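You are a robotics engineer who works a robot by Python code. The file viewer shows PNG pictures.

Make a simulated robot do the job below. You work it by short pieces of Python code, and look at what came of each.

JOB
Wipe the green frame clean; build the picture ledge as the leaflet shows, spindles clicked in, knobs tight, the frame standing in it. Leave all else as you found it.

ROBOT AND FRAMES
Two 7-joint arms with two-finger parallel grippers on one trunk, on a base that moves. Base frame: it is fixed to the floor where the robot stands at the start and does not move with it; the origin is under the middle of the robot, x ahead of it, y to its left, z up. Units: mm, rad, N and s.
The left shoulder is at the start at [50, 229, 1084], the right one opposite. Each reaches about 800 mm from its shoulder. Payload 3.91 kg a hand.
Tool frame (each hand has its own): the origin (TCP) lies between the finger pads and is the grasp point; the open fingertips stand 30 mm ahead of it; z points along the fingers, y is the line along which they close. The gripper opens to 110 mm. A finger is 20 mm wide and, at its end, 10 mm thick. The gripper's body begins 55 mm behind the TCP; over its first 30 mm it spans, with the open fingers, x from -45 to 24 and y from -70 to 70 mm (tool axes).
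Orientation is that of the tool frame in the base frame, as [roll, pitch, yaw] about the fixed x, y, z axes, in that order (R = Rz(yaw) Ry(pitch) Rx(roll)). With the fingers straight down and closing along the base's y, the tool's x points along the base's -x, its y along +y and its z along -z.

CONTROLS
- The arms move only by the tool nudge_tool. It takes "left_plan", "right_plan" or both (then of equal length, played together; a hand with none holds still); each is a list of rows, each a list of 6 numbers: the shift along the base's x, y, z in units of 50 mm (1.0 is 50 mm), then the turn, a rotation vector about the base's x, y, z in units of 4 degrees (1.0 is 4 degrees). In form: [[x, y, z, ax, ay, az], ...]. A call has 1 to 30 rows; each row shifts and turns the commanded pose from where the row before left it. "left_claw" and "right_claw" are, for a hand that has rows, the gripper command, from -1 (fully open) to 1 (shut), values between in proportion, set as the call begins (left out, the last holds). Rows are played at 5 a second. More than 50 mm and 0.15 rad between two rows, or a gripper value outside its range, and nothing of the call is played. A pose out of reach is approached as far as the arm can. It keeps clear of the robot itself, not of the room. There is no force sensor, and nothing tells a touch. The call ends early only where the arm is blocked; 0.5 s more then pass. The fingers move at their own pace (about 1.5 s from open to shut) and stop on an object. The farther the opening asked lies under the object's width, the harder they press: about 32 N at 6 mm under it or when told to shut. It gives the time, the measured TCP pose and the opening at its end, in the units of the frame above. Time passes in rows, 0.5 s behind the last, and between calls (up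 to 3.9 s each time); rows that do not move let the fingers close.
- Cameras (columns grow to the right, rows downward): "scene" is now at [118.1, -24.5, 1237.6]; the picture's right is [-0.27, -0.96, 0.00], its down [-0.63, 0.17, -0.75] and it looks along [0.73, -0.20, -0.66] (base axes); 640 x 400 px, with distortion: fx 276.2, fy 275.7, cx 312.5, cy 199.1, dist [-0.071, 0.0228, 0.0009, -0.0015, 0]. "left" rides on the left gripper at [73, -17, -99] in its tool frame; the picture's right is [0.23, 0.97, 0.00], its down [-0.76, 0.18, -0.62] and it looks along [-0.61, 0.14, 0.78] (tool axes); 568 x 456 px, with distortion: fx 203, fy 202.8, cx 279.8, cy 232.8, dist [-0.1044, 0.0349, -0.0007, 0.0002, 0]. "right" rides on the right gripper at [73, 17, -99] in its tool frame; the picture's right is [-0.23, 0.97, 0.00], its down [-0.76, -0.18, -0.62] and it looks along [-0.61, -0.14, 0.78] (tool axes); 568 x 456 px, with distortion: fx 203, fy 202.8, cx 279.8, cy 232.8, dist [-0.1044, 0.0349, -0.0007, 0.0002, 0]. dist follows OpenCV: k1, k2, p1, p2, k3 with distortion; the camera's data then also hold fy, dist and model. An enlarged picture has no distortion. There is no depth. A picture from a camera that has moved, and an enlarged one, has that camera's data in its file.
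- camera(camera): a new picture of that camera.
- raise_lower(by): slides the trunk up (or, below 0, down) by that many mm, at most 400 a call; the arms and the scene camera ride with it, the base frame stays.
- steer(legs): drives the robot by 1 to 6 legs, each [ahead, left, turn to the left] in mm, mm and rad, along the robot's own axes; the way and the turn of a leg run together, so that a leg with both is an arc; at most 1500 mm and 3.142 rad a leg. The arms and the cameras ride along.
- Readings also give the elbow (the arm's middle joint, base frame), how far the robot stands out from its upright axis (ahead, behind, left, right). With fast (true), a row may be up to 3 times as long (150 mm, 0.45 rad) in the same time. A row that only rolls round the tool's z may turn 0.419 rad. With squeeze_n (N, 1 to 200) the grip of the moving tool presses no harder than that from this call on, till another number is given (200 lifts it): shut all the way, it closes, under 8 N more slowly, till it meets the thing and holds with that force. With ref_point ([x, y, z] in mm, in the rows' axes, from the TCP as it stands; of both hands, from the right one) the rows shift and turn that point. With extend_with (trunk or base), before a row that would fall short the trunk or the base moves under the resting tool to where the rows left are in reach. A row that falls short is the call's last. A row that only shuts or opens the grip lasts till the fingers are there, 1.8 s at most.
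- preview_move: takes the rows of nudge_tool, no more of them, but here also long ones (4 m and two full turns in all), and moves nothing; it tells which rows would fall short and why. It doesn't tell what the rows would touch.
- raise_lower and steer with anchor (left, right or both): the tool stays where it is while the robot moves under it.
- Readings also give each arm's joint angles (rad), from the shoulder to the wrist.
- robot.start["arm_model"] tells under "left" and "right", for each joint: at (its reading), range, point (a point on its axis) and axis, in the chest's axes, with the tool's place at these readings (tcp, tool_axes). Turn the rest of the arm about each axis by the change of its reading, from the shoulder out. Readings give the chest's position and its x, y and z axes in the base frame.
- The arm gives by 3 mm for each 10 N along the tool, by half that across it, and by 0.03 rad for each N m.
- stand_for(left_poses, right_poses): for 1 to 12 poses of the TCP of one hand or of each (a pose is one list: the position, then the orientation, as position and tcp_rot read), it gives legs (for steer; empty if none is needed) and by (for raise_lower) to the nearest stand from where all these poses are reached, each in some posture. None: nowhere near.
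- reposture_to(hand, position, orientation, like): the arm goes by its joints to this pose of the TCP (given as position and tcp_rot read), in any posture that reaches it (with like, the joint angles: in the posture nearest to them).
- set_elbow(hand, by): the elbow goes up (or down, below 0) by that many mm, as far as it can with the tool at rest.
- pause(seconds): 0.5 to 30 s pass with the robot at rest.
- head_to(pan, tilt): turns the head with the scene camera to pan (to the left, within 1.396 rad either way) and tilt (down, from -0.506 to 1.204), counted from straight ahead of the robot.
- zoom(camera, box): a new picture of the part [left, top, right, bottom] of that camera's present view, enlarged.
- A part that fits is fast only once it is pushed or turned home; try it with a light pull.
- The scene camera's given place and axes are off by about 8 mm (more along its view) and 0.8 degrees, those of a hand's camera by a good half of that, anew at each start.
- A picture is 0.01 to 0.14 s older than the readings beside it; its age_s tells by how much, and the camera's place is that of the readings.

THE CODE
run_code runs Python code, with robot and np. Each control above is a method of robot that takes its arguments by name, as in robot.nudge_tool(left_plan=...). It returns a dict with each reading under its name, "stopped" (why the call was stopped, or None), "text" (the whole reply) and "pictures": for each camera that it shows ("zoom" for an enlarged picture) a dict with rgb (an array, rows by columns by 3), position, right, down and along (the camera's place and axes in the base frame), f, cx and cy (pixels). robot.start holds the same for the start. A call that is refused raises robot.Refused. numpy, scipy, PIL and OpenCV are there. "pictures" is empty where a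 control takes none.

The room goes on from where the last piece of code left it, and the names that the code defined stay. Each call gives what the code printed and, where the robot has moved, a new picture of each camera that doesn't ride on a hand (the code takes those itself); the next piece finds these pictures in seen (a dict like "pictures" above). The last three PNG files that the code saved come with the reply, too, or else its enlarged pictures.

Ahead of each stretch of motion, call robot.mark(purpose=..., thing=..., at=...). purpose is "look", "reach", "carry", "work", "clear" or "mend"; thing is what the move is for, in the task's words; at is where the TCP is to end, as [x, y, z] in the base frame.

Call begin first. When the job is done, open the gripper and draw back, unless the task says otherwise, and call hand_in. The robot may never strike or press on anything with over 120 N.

Request:
begin()

```text
The code runs in /workdir/runs/start0.
time_s: 0.0
left_position: [414.6, -44.9, 1064.7]
left_tcp_rot: [-3.141, -0.001, -3.138]
left_width: 109.9
left_joint angles: [2.068, 0.103, -1.646, 1.431, -1.079, 1.618, -1.817]
left_elbow: [322.9, 242.0, 1232.0]
right_position: [269.2, -366.1, 1032.6]
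right_tcp_rot: [-3.141, 0.0, -3.141]
right_width: 109.9
right_joint angles: [0.717, 1.672, -0.204, 2.271, -1.164, 1.904, -2.419]
right_elbow: [48.7, -540.0, 1116.7]
trunk travel left (down, up): [-304.0, 199.0]
robot x, y, heading: [1.3, -2.0, -0.005]
stands out: [459.0, 295.0, 297.0, 604.0]
chest position: [-0.2, 1.6, 1084.7]
chest axes: [[1.0, 0.0, 0.0], [0.0, 1.0, 0.0], [0.0, 0.0, 1.0]]
head pan, tilt: [-0.269, 0.719]
at 0 s; pictures: scene
```

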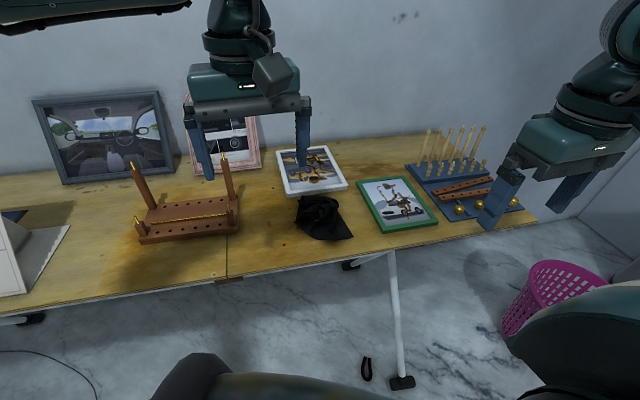

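```python
from PIL import Image
import cv2, json
print(robot.start.keys())
print(robot.start['text'])
print(robot.start['arm_model'])
def save(p,name,scale=1):
    im=Image.fromarray(p['rgb'])
    if scale!=1: im=im.resize((int(im.width*scale),int(im.height*scale)),Image.LANCZOS)
    im.save(name)
r=robot.camera(camera='scene'); S0=r['pictures']['scene']; print({k:v for k,v in S0.items() if k!='rgb'})
save(S0,'scene.png',2)
L0=robot.camera(camera='left')['pictures']['left']; save(L0,'left.png',2)
R0=robot.camera(camera='right')['pictures']['right']; save(R0,'right.png',2)
print({k:v for k,v in L0.items() if k!='rgb'})
```

```text
dict_keys(['stopped', 'text', 'time_s', 'left_position', 'left_tcp_rot', 'left_width', 'left_joint angles', 'left_elbow', 'right_position', 'right_tcp_rot', 'right_width', 'right_joint angles', 'right_elbow', 'trunk travel left (down, up)', 'robot x, y, heading', 'stands out', 'chest position', 'chest axes', 'head pan, tilt', 'pictures', 'arm_model'])
time_s: 0.0
left_position: [414.6, -44.9, 1064.7]
left_tcp_rot: [-3.141, -0.001, -3.138]
left_width: 109.9
left_joint angles: [2.068, 0.103, -1.646, 1.431, -1.079, 1.618, -1.817]
left_elbow: [322.9, 242.0, 1232.0]
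right_position: [269.2, -366.1, 1032.6]
right_tcp_rot: [-3.141, 0.0, -3.141]
right_width: 109.9
right_joint angles: [0.717, 1.672, -0.204, 2.271, -1.164, 1.904, -2.419]
right_elbow: [48.7, -540.0, 1116.7]
trunk travel left (down, up): [-304.0, 199.0]
robot x, y, heading: [1.3, -2.0, -0.005]
stands out: [459.0, 295.0, 297.0, 604.0]
chest position: [-0.2, 1.6, 1084.7]
chest axes: [[1.0, 0.0, 0.0], [0.0, 1.0, 0.0], [0.0, 0.0, 1.0]]
head pan, tilt: [-0.269, 0.719]
{'left': {'at': [2.06734, 0.10263, -1.64602, 1.43187, -1.07914, 1.61844, -1.81759], 'range': [[-1.15192, 2.96706], [-0.40143, 2.56563], [-2.56563, 2.56563], [0.03491, 2.51327], [-2.86234, 2.86234], [-2.00713, 2.00713], [-3.00197, 3.00197]], 'point': [[50.0, 164.6, 0.0], [50.0, 229.0, 0.0], [131.3, 238.5, 44.1], [323.6, 240.9, 146.6], [364.2, 152.8, 160.7], [414.3, -44.7, 170.5], [414.3, -44.8, 115.5]], 'axis': [[0.0, -1.0, 0.0], [-0.4764, 0.0, 0.8792], [-0.8746, -0.1025, -0.4739], [0.4683, 0.0747, -0.8804], [-0.2456, 0.9682, -0.0485], [0.9693, 0.2459, 0.0003], [-0.0005, 0.0007, 1.0]], 'slides': [False, False, False, False, False, False, False], 'tcp': [414.4, -44.9, -19.5], 'tool_axes': [[-1.0, -0.0017, -0.0005], [-0.0017, 1.0, -0.0007], [0.0005, -0.0007, -1.0]]}, 'right': {'at': [0.71803, 1.6715, -0.2049, 2.27032, -1.16326, 1.90468, -2.41868], 'range': [[-1.15192, 2.96706], [-0.40143, 2.56563], [-2.56563, 2.56563], [0.03491, 2.51327], [-2.86234, 2.86234], [-2.00713, 2.00713], [-3.00197, 3.00197]], 'point': [[50.0, -164.6, 0.0], [50.0, -229.0, 0.0], [43.9, -321.5, 7.0], [46.9, -537.8, 33.3], [125.1, -493.3, 72.2], [269.7, -365.9, 139.0], [269.7, -365.9, 84.0]], 'axis': [[0.0, -1.0, 0.0], [-0.7531, 0.0, -0.6579], [-0.0661, -0.9949, 0.0757], [-0.4876, 0.0984, 0.8675], [0.7087, 0.6249, 0.3275], [-0.6614, 0.75, 0.0], [-0.0002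, -0.0001, -1.0]], 'slides': [False, False, False, False, False, False, False], 'tcp': [269.7, -365.9, -51.0], 'tool_axes': [[-1.0, 0.0002, 0.0002], [0.0002, 1.0, -0.0001], [-0.0002, -0.0001, -1.0]]}}
{'position': array([ 118.1,  -24.5, 1237.6]), 'right': array([-0.2655, -0.9641,  0.    ]), 'down': array([-0.6349,  0.1749, -0.7525]), 'along': array([ 0.7255, -0.1998, -0.6586]), 'f': 276.2, 'cx': 312.5, 'cy': 199.1, 'fy': 275.7, 'dist': array([-0.071 ,  0.0228,  0.0009, -0.0015,  0.    ]), 'model': 'radial', 'age_s': 0.037}
{'position': array([ 340. ,  -60.4, 1161.5]), 'right': array([-2.298e-01,  9.733e-01, -9.000e-04]), 'down': array([0.7606, 0.1801, 0.6237]), 'along': array([ 0.6072,  0.1427, -0.7817]), 'f': 203.0, 'cx': 279.8, 'cy': 232.8, 'fy': 202.8, 'dist': array([-0.1044,  0.0349, -0.0007,  0.0002,  0.    ]), 'model': 'radial', 'age_s': 0.043}
at 0 s; pictures: scene.png, left.png, right.png
```

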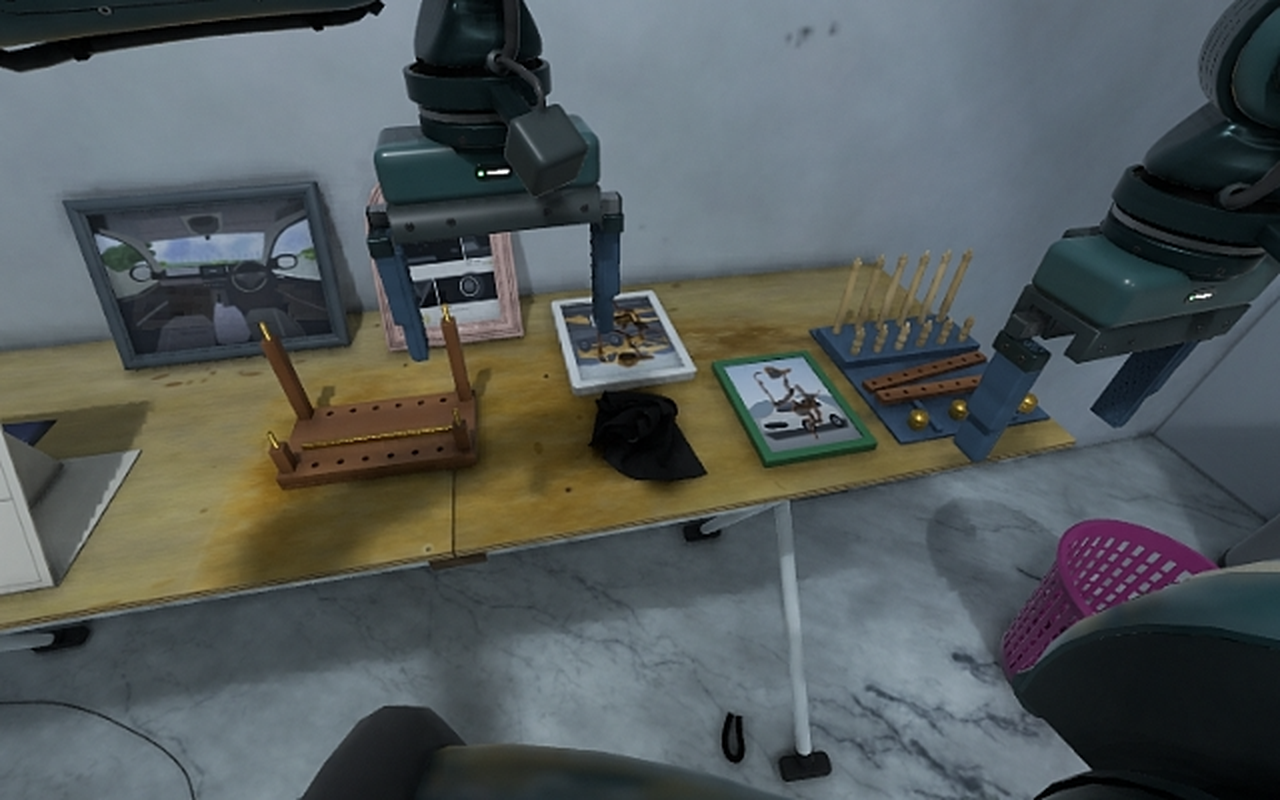

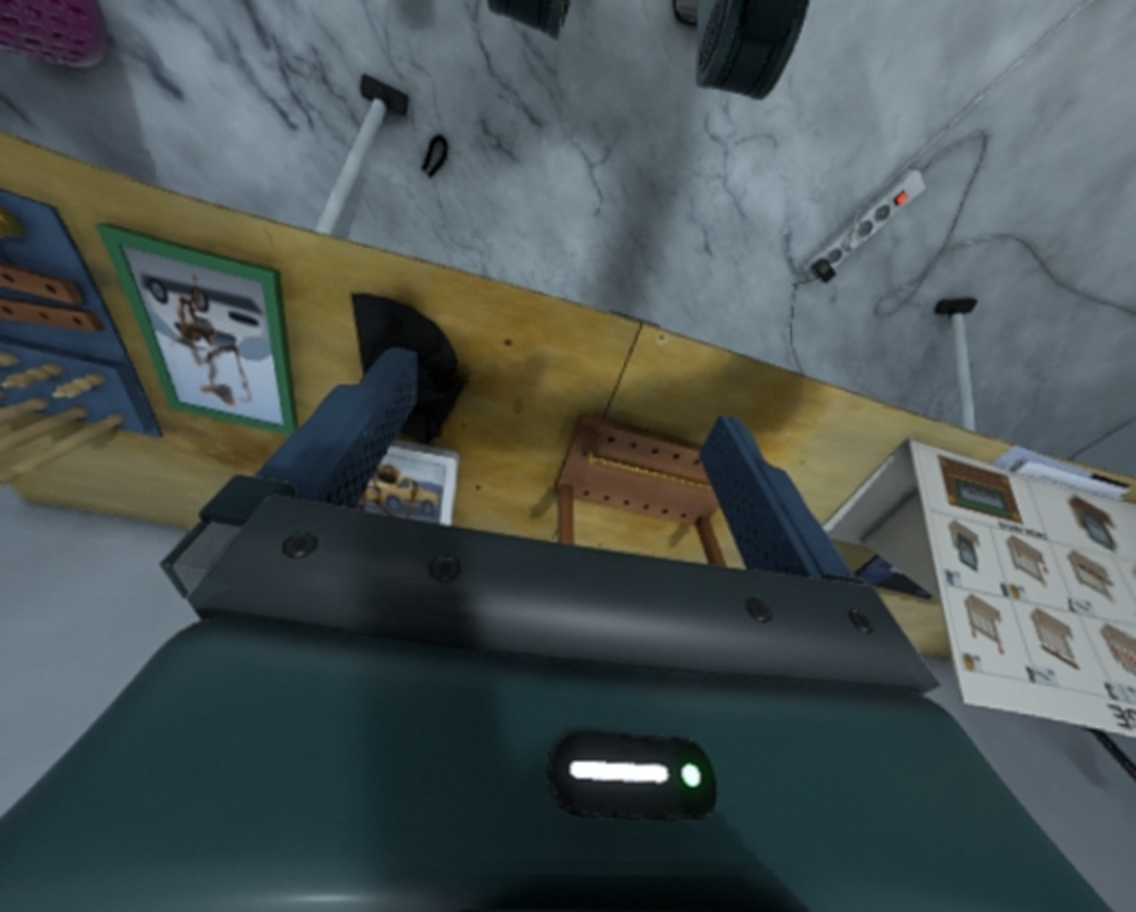

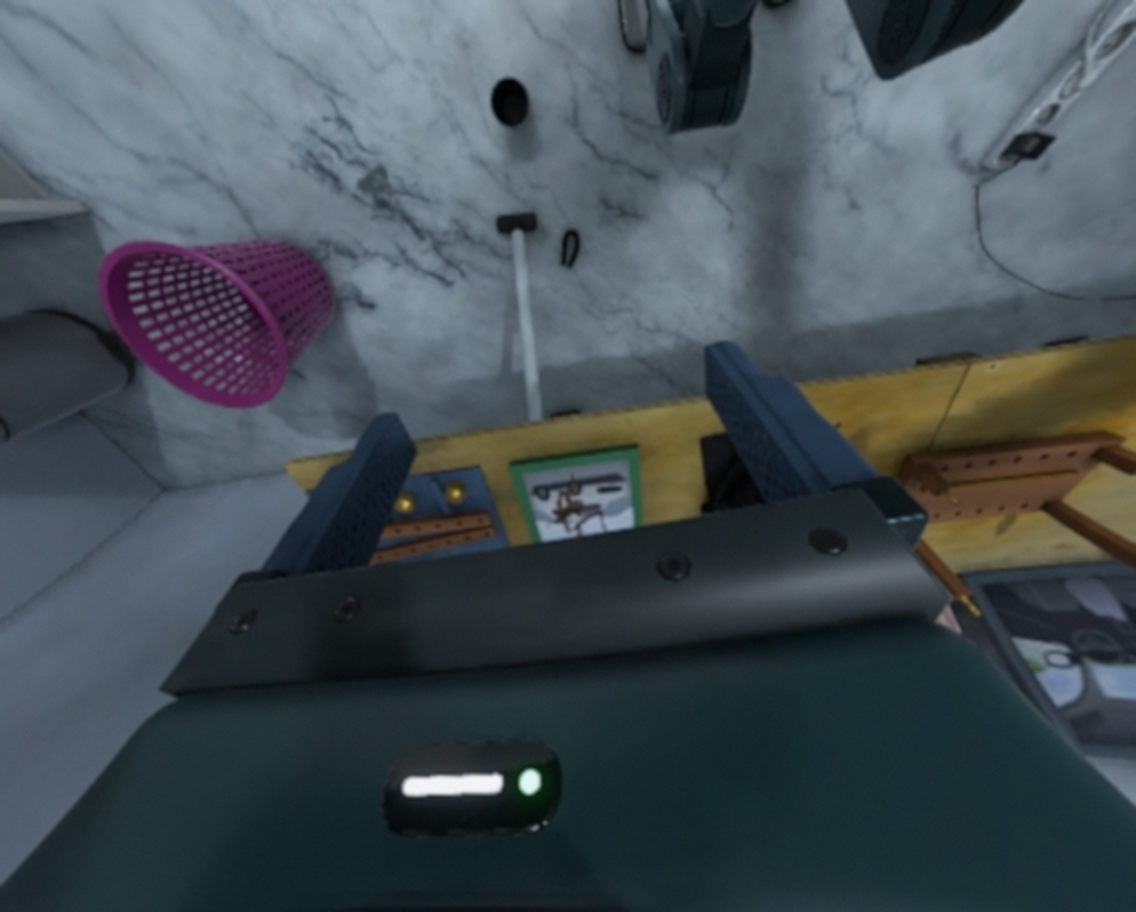

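```python
def Z(cam,box,name=None,rot=0):
    r=robot.zoom(camera=cam,box=box); p=r['pictures']['zoom']
    if name:
        im=Image.fromarray(p['rgb'])
        if rot: im=im.rotate(rot,expand=True)
        im.save(name)
    return p
p=Z('left',[440,200,568,380],'a.png',180); print(p['rgb'].shape,{k:v for k,v in p.items() if k!='rgb'})
p=Z('scene',[120,140,260,255],'b.png')
p=Z('scene',[395,115,545,230],'c.png')
```

```text
(453, 568, 3) {'position': array([ 340. ,  -60.4, 1161.5]), 'right': array([-2.298e-01,  9.733e-01, -9.000e-04]), 'down': array([0.7606, 0.1801, 0.6237]), 'along': array([ 0.6072,  0.1427, -0.7817]), 'f': 470.6, 'cx': -266.7, 'cy': 81.8, 'age_s': 0.043}
at 0 s; pictures: a.png, b.png, c.png
```

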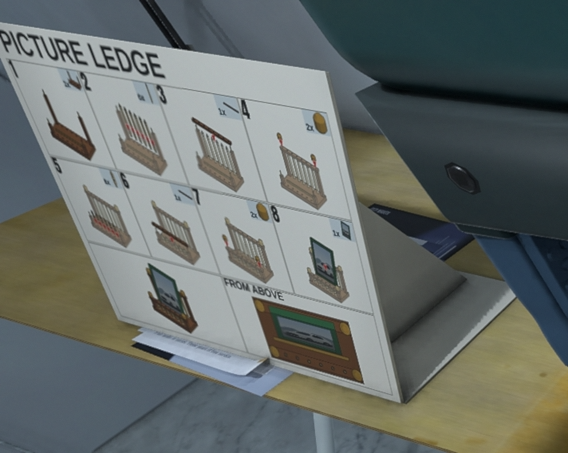

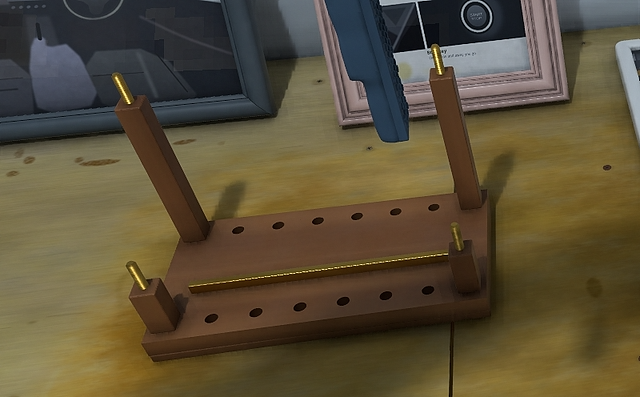

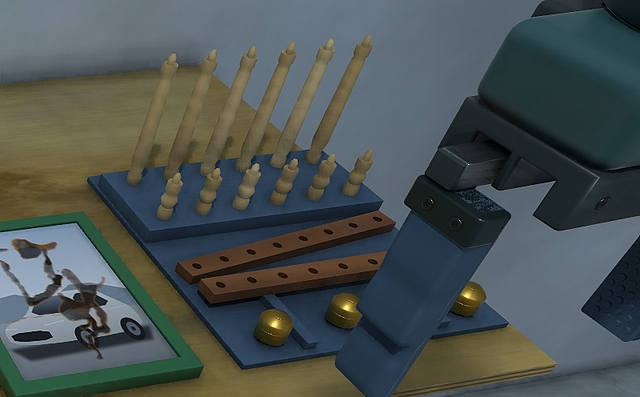

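```python
def Z(cam,box,name=None,rot=0,scale=1):
    r=robot.zoom(camera=cam,box=box); p=r['pictures']['zoom']
    if name:
        im=Image.fromarray(p['rgb'])
        if rot: im=im.rotate(rot,expand=True)
        if scale!=1: im=im.resize((int(im.width*scale),int(im.height*scale)),Image.LANCZOS)
        im.save(name)
    return p
p=Z('left',[508,280,568,350],'a.png',180,2);print(p['f'])
p=Z('left',[460,255,530,345],'b.png',180,2)
p=Z('left',[455,215,568,290],'c.png',180,2)
```

```text
1200.5
at 0 s; pictures: a.png, b.png, c.png
```

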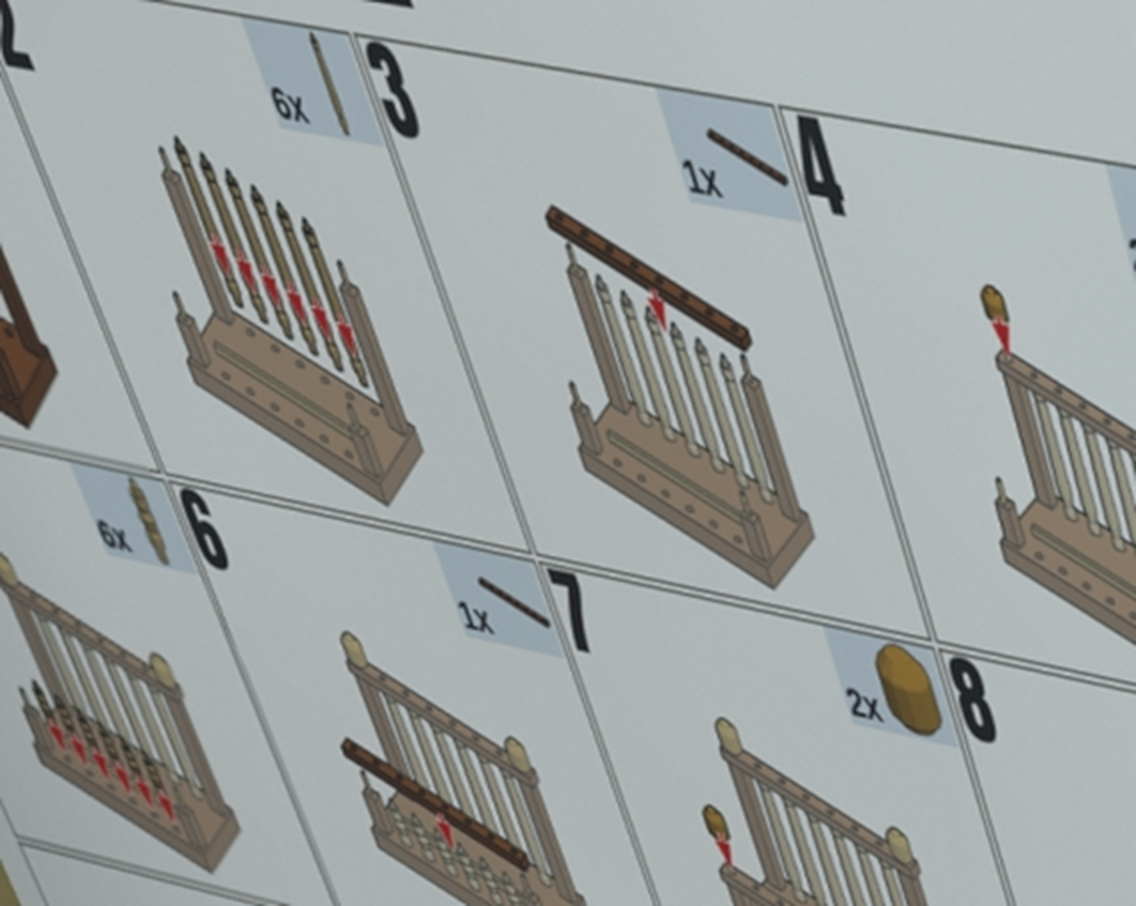

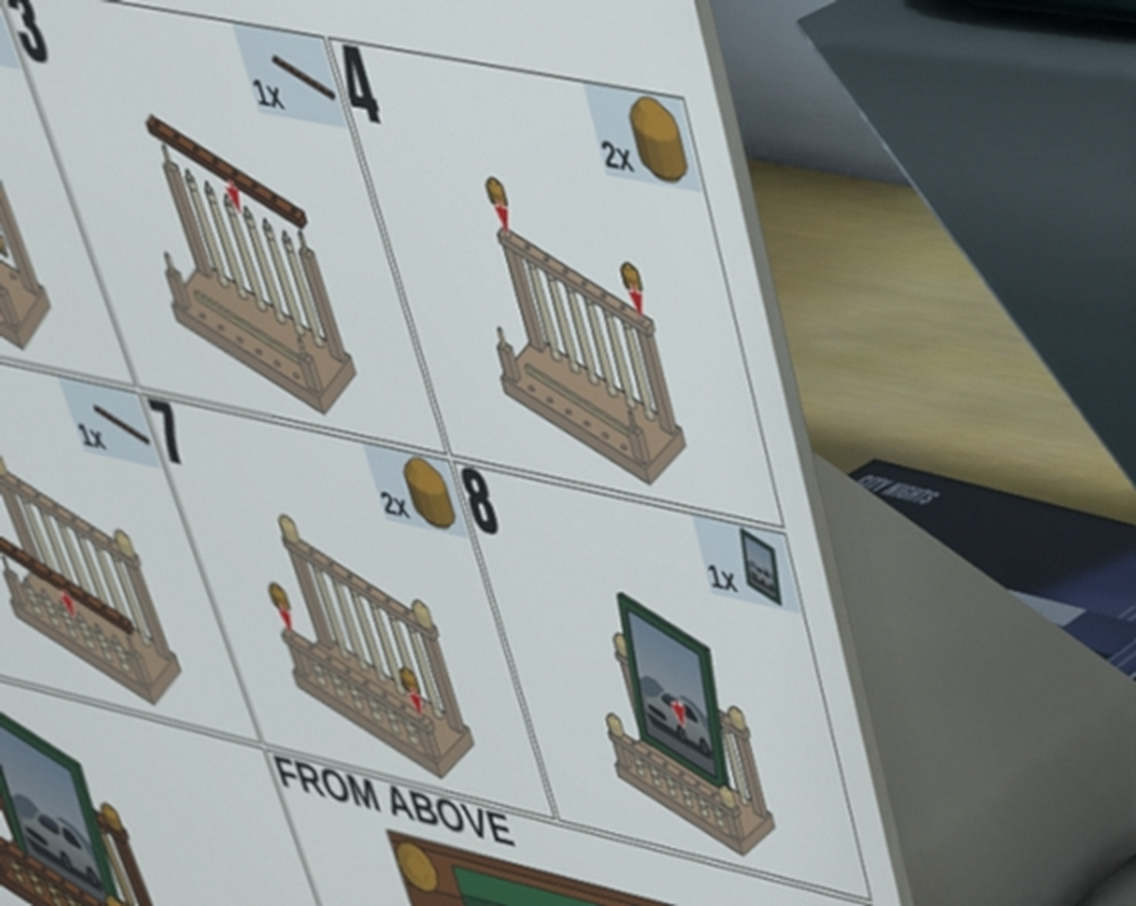

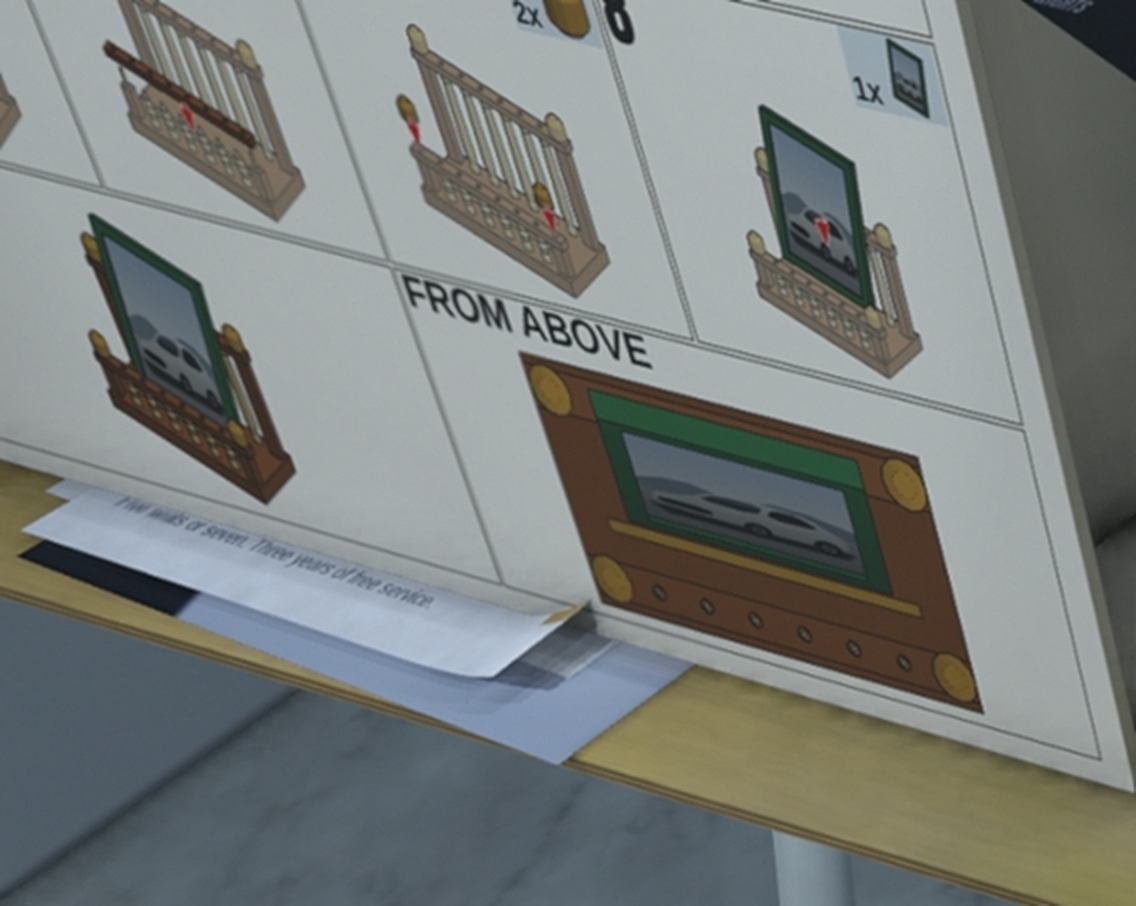

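```python
p=Z('left',[520,260,568,385],'a.png',180,2);print(p['f'])
p=Z('scene',[345,165,450,245],'b.png',0,2)
p=Z('scene',[270,135,370,250],'c.png',0,2)
```

```text
690.1
at 0 s; pictures: a.png, b.png, c.png
```

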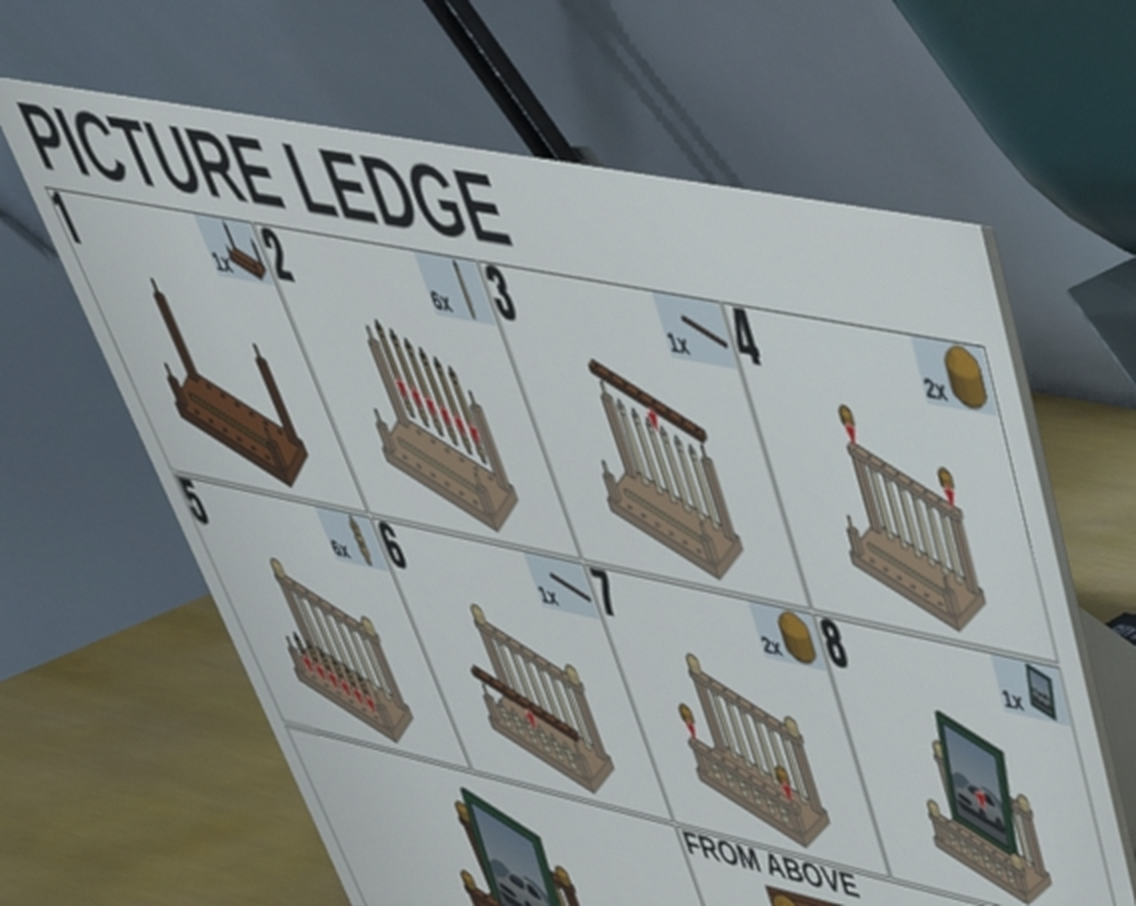

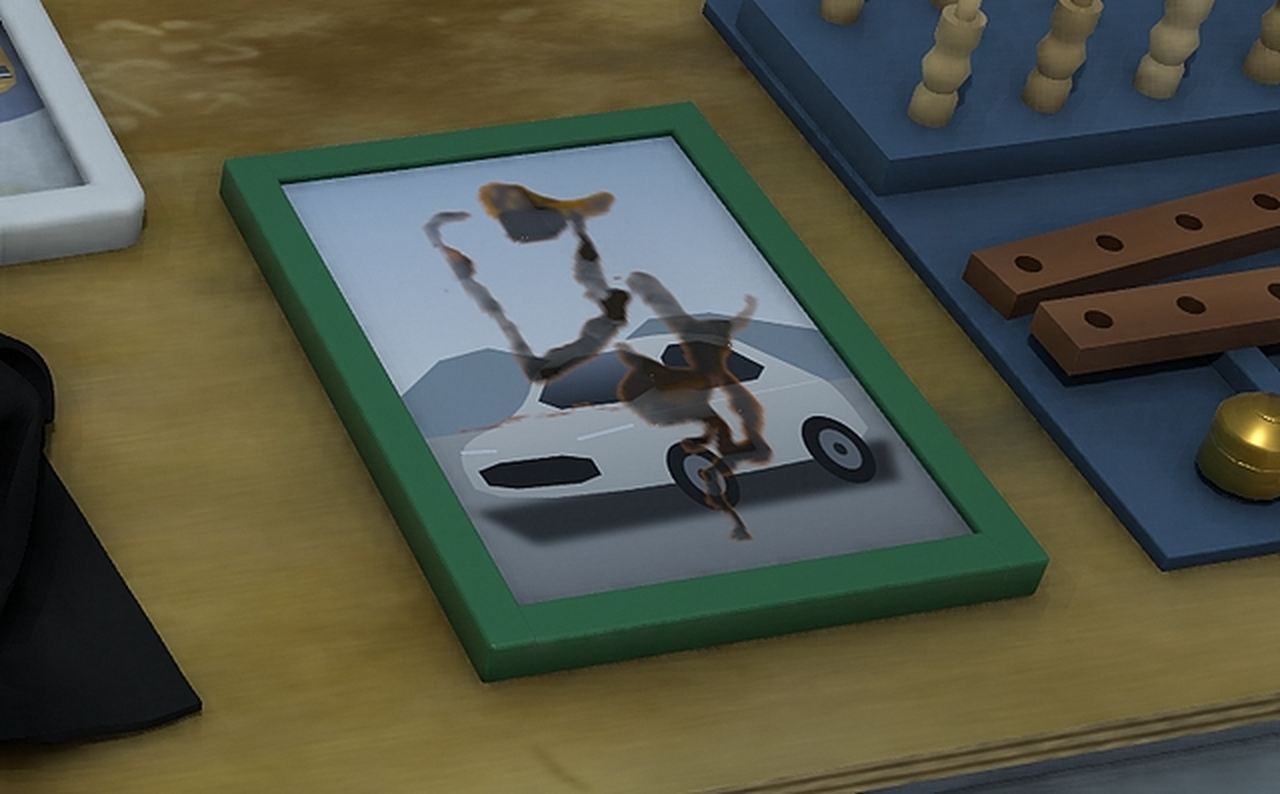

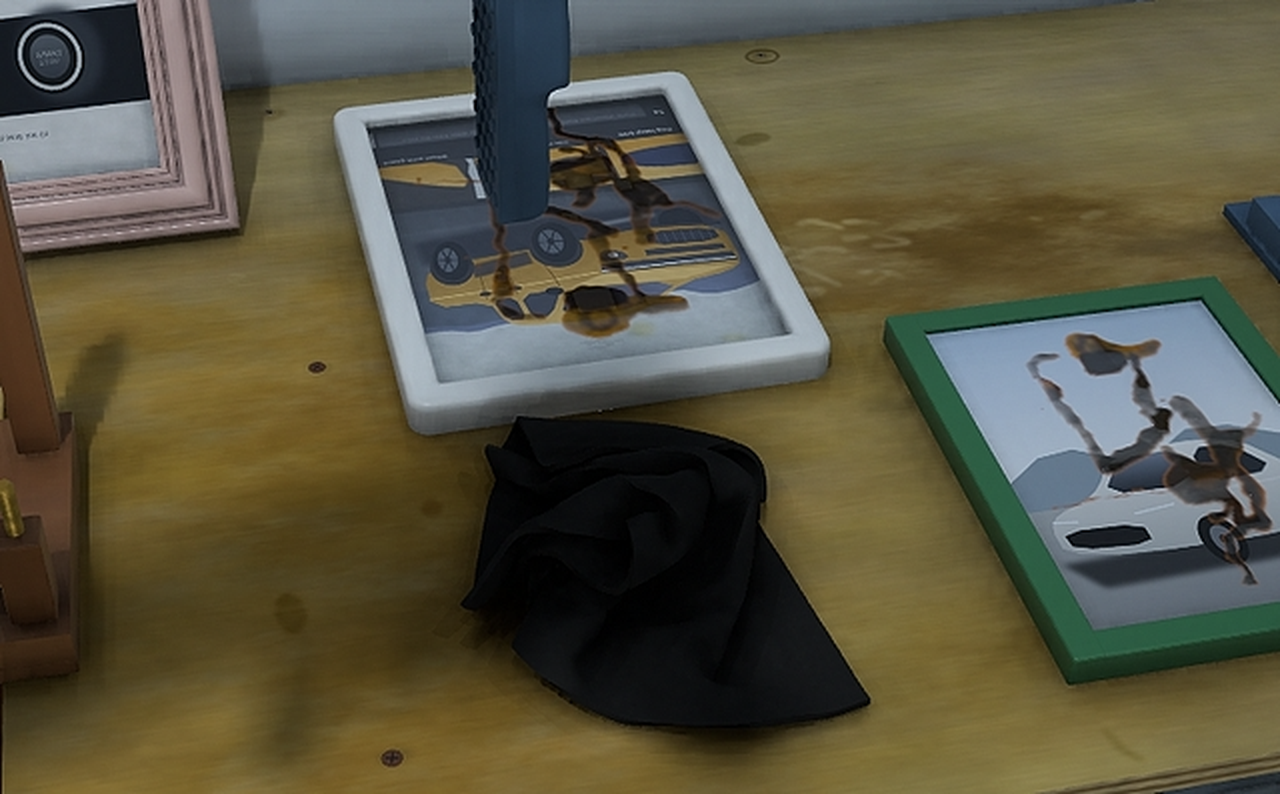

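```python
from scipy.spatial.transform import Rotation as Rot
from scipy.optimize import least_squares
import pickle, os
def ray(p,u,v):
    if 'dist' in p and p.get('dist') is not None:
        K=np.array([[p['f'],0,p['cx']],[0,p.get('fy',p['f']),p['cy']],[0,0,1]])
        xy=cv2.undistortPointsIter(np.array([[[u,v]]],float),K,np.array(p['dist']),None,None,(3,100,1e-9))[0,0]
    else: xy=np.array([(u-p['cx'])/p['f'],(v-p['cy'])/p['f']])
    d=xy[0]*np.array(p['right'])+xy[1]*np.array(p['down'])+np.array(p['along'])
    return np.array(p['position'],float),d/np.linalg.norm(d)
def proj(p,X):
    X=np.atleast_2d(X).astype(float)-np.array(p['position'])
    Rm=np.array([p['right'],p['down'],p['along']])
    c=X@Rm.T
    x=c[:,0]/c[:,2];y=c[:,1]/c[:,2]
    if p.get('dist') is not None:
        k1,k2,p1,p2,k3=p['dist'];r2=x*x+y*y;s=1+k1*r2+k2*r2*r2+k3*r2**3
        x,y=x*s+2*p1*x*y+p2*(r2+2*x*x),y*s+p1*(r2+2*y*y)+2*p2*x*y
        return np.c_[p['f']*x+p['cx'],p['fy']*y+p['cy']]
    return np.c_[p['f']*x+p['cx'],p['f']*y+p['cy']]
def onz(p,u,v,z):
    o,d=ray(p,u,v);return o+d*(z-o[2])/d[2]
def tri(*obs):
    A=np.zeros((3,3));b=np.zeros(3);rs=[]
    for p,u,v in obs:
        o,d=ray(p,u,v);M=np.eye(3)-np.outer(d,d);A+=M;b+=M@o;rs.append((o,d))
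    X=np.linalg.solve(A,b)
    return X,[round(float(np.linalg.norm(np.cross(X-o,d))),1) for o,d in rs]
np.set_printoptions(precision=2,suppress=True,linewidth=150)
zS_frame=Z('scene',[345,165,450,245])
zL_frame=Z('left',[40,95,170,230],'a.png',0,2)
zR_frame=Z('right',[180,205,330,300],'b.png',0,2)
zL_ledge=Z('left',[265,195,380,295],'c.png',0,2)
```

```text
at 0 s; pictures: a.png, b.png, c.png
```

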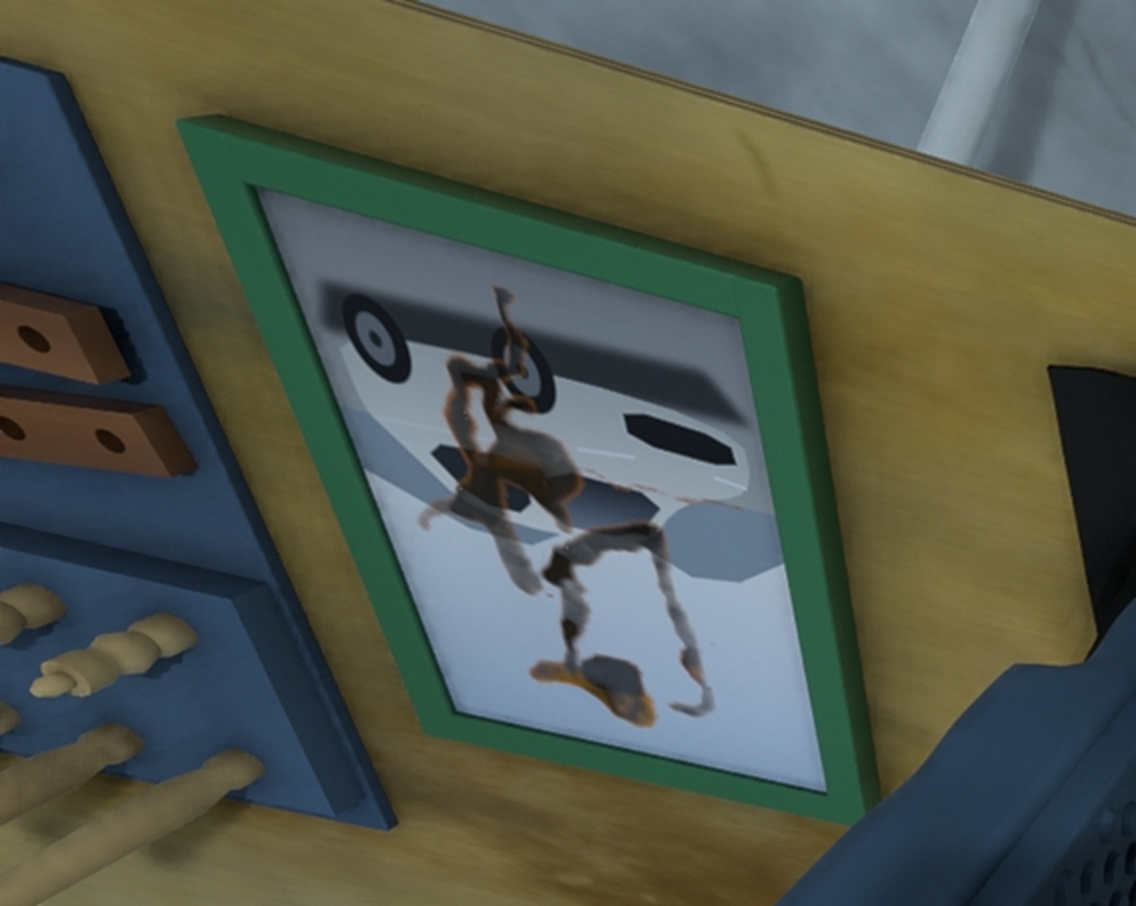

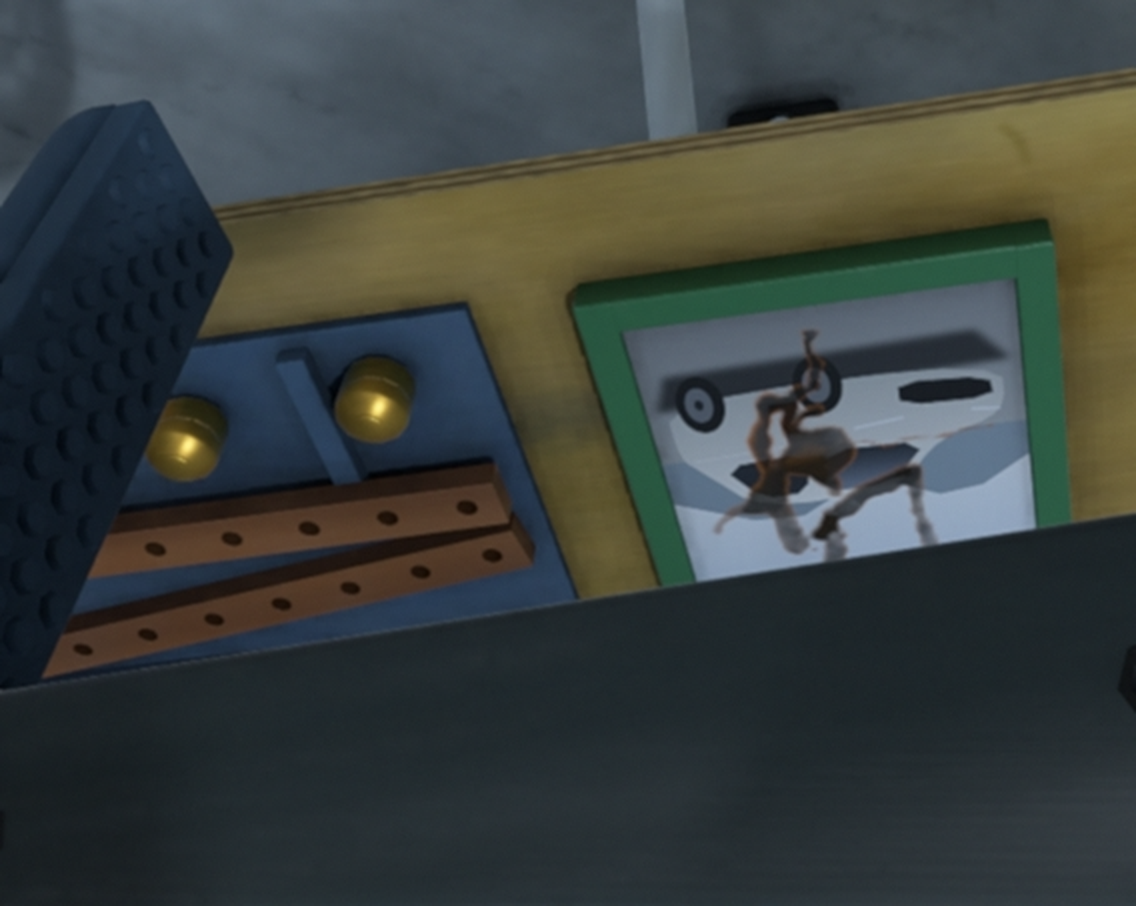

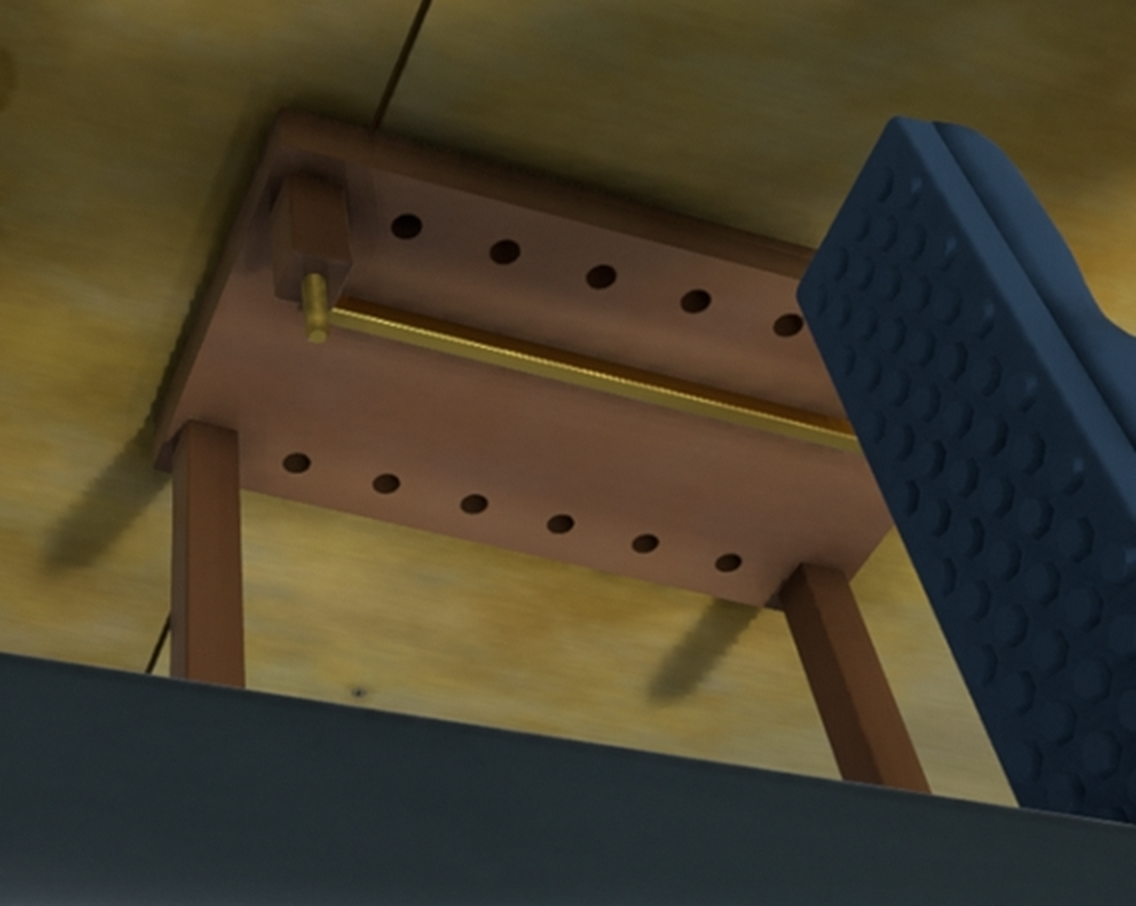

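```python
zS_ledge=Z('scene',[120,140,260,255],'a.png',0,2)
zR_ledge=Z('right',[440,205,568,320],'b.png',0,2)
zL_tray=Z('left',[0,85,90,250],'c.png',0,2)
```

```text
at 0 s; pictures: a.png, b.png, c.png
```

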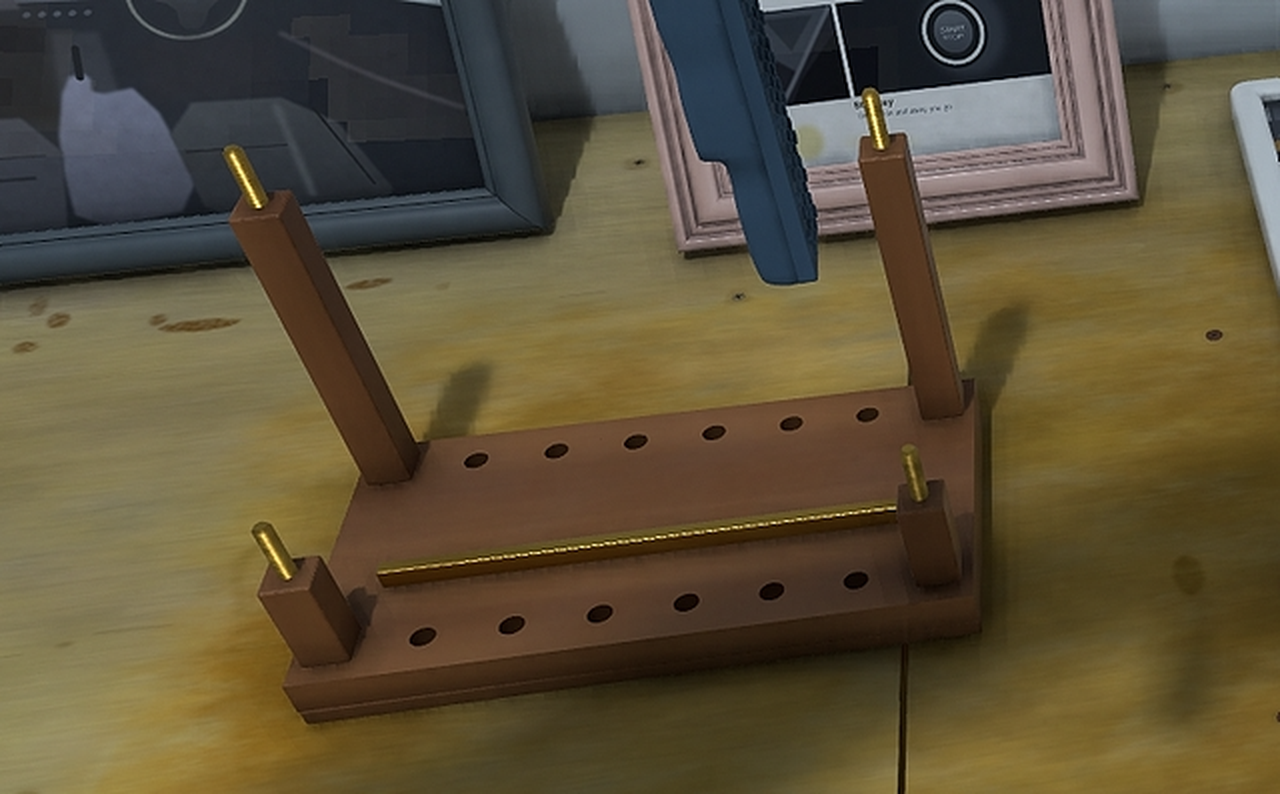

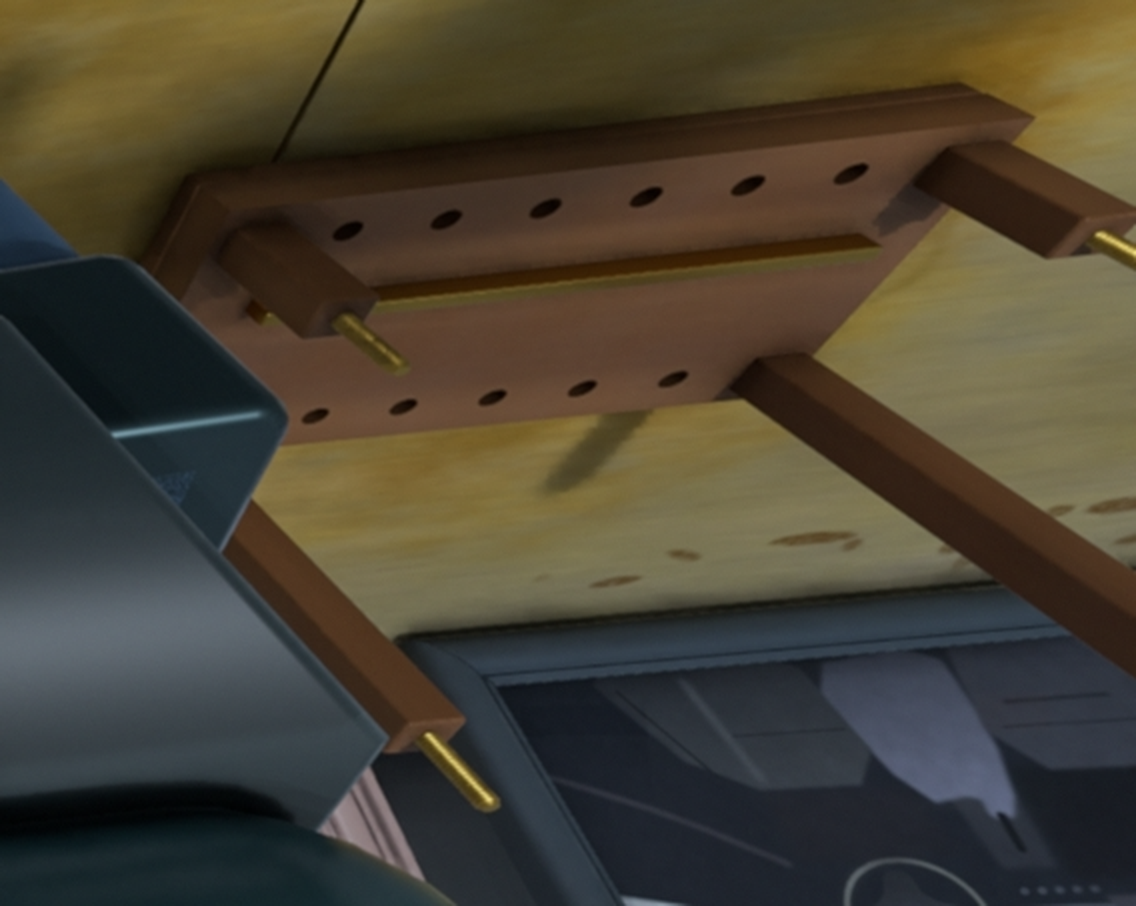

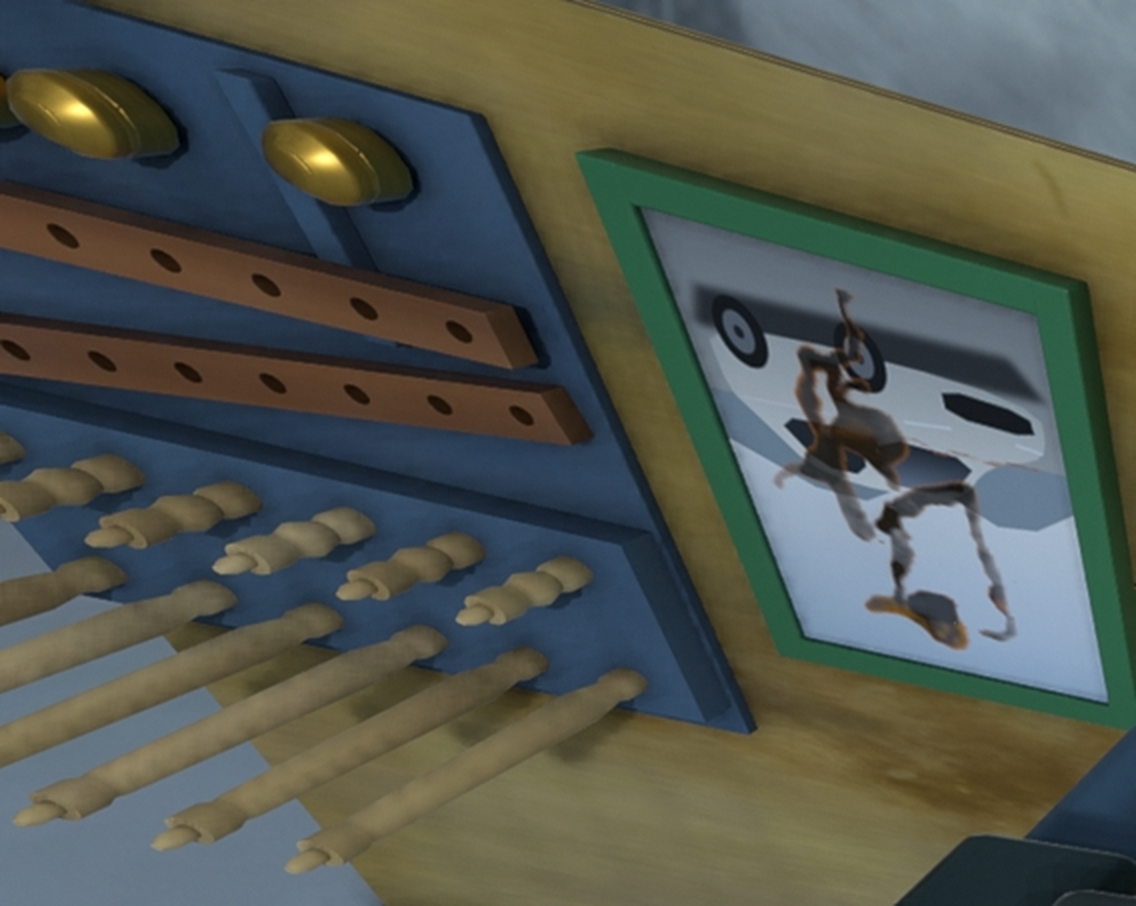

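```python
zS_tray=Z('scene',[398,118,500,190],'a.png',0,2)
zS_tray2=Z('scene',[425,165,540,235],'b.png',0,2)
zL_cloth=Z('left',[150,130,250,240],'c.png',0,2)
```

```text
at 0 s; pictures: a.png, b.png, c.png
```

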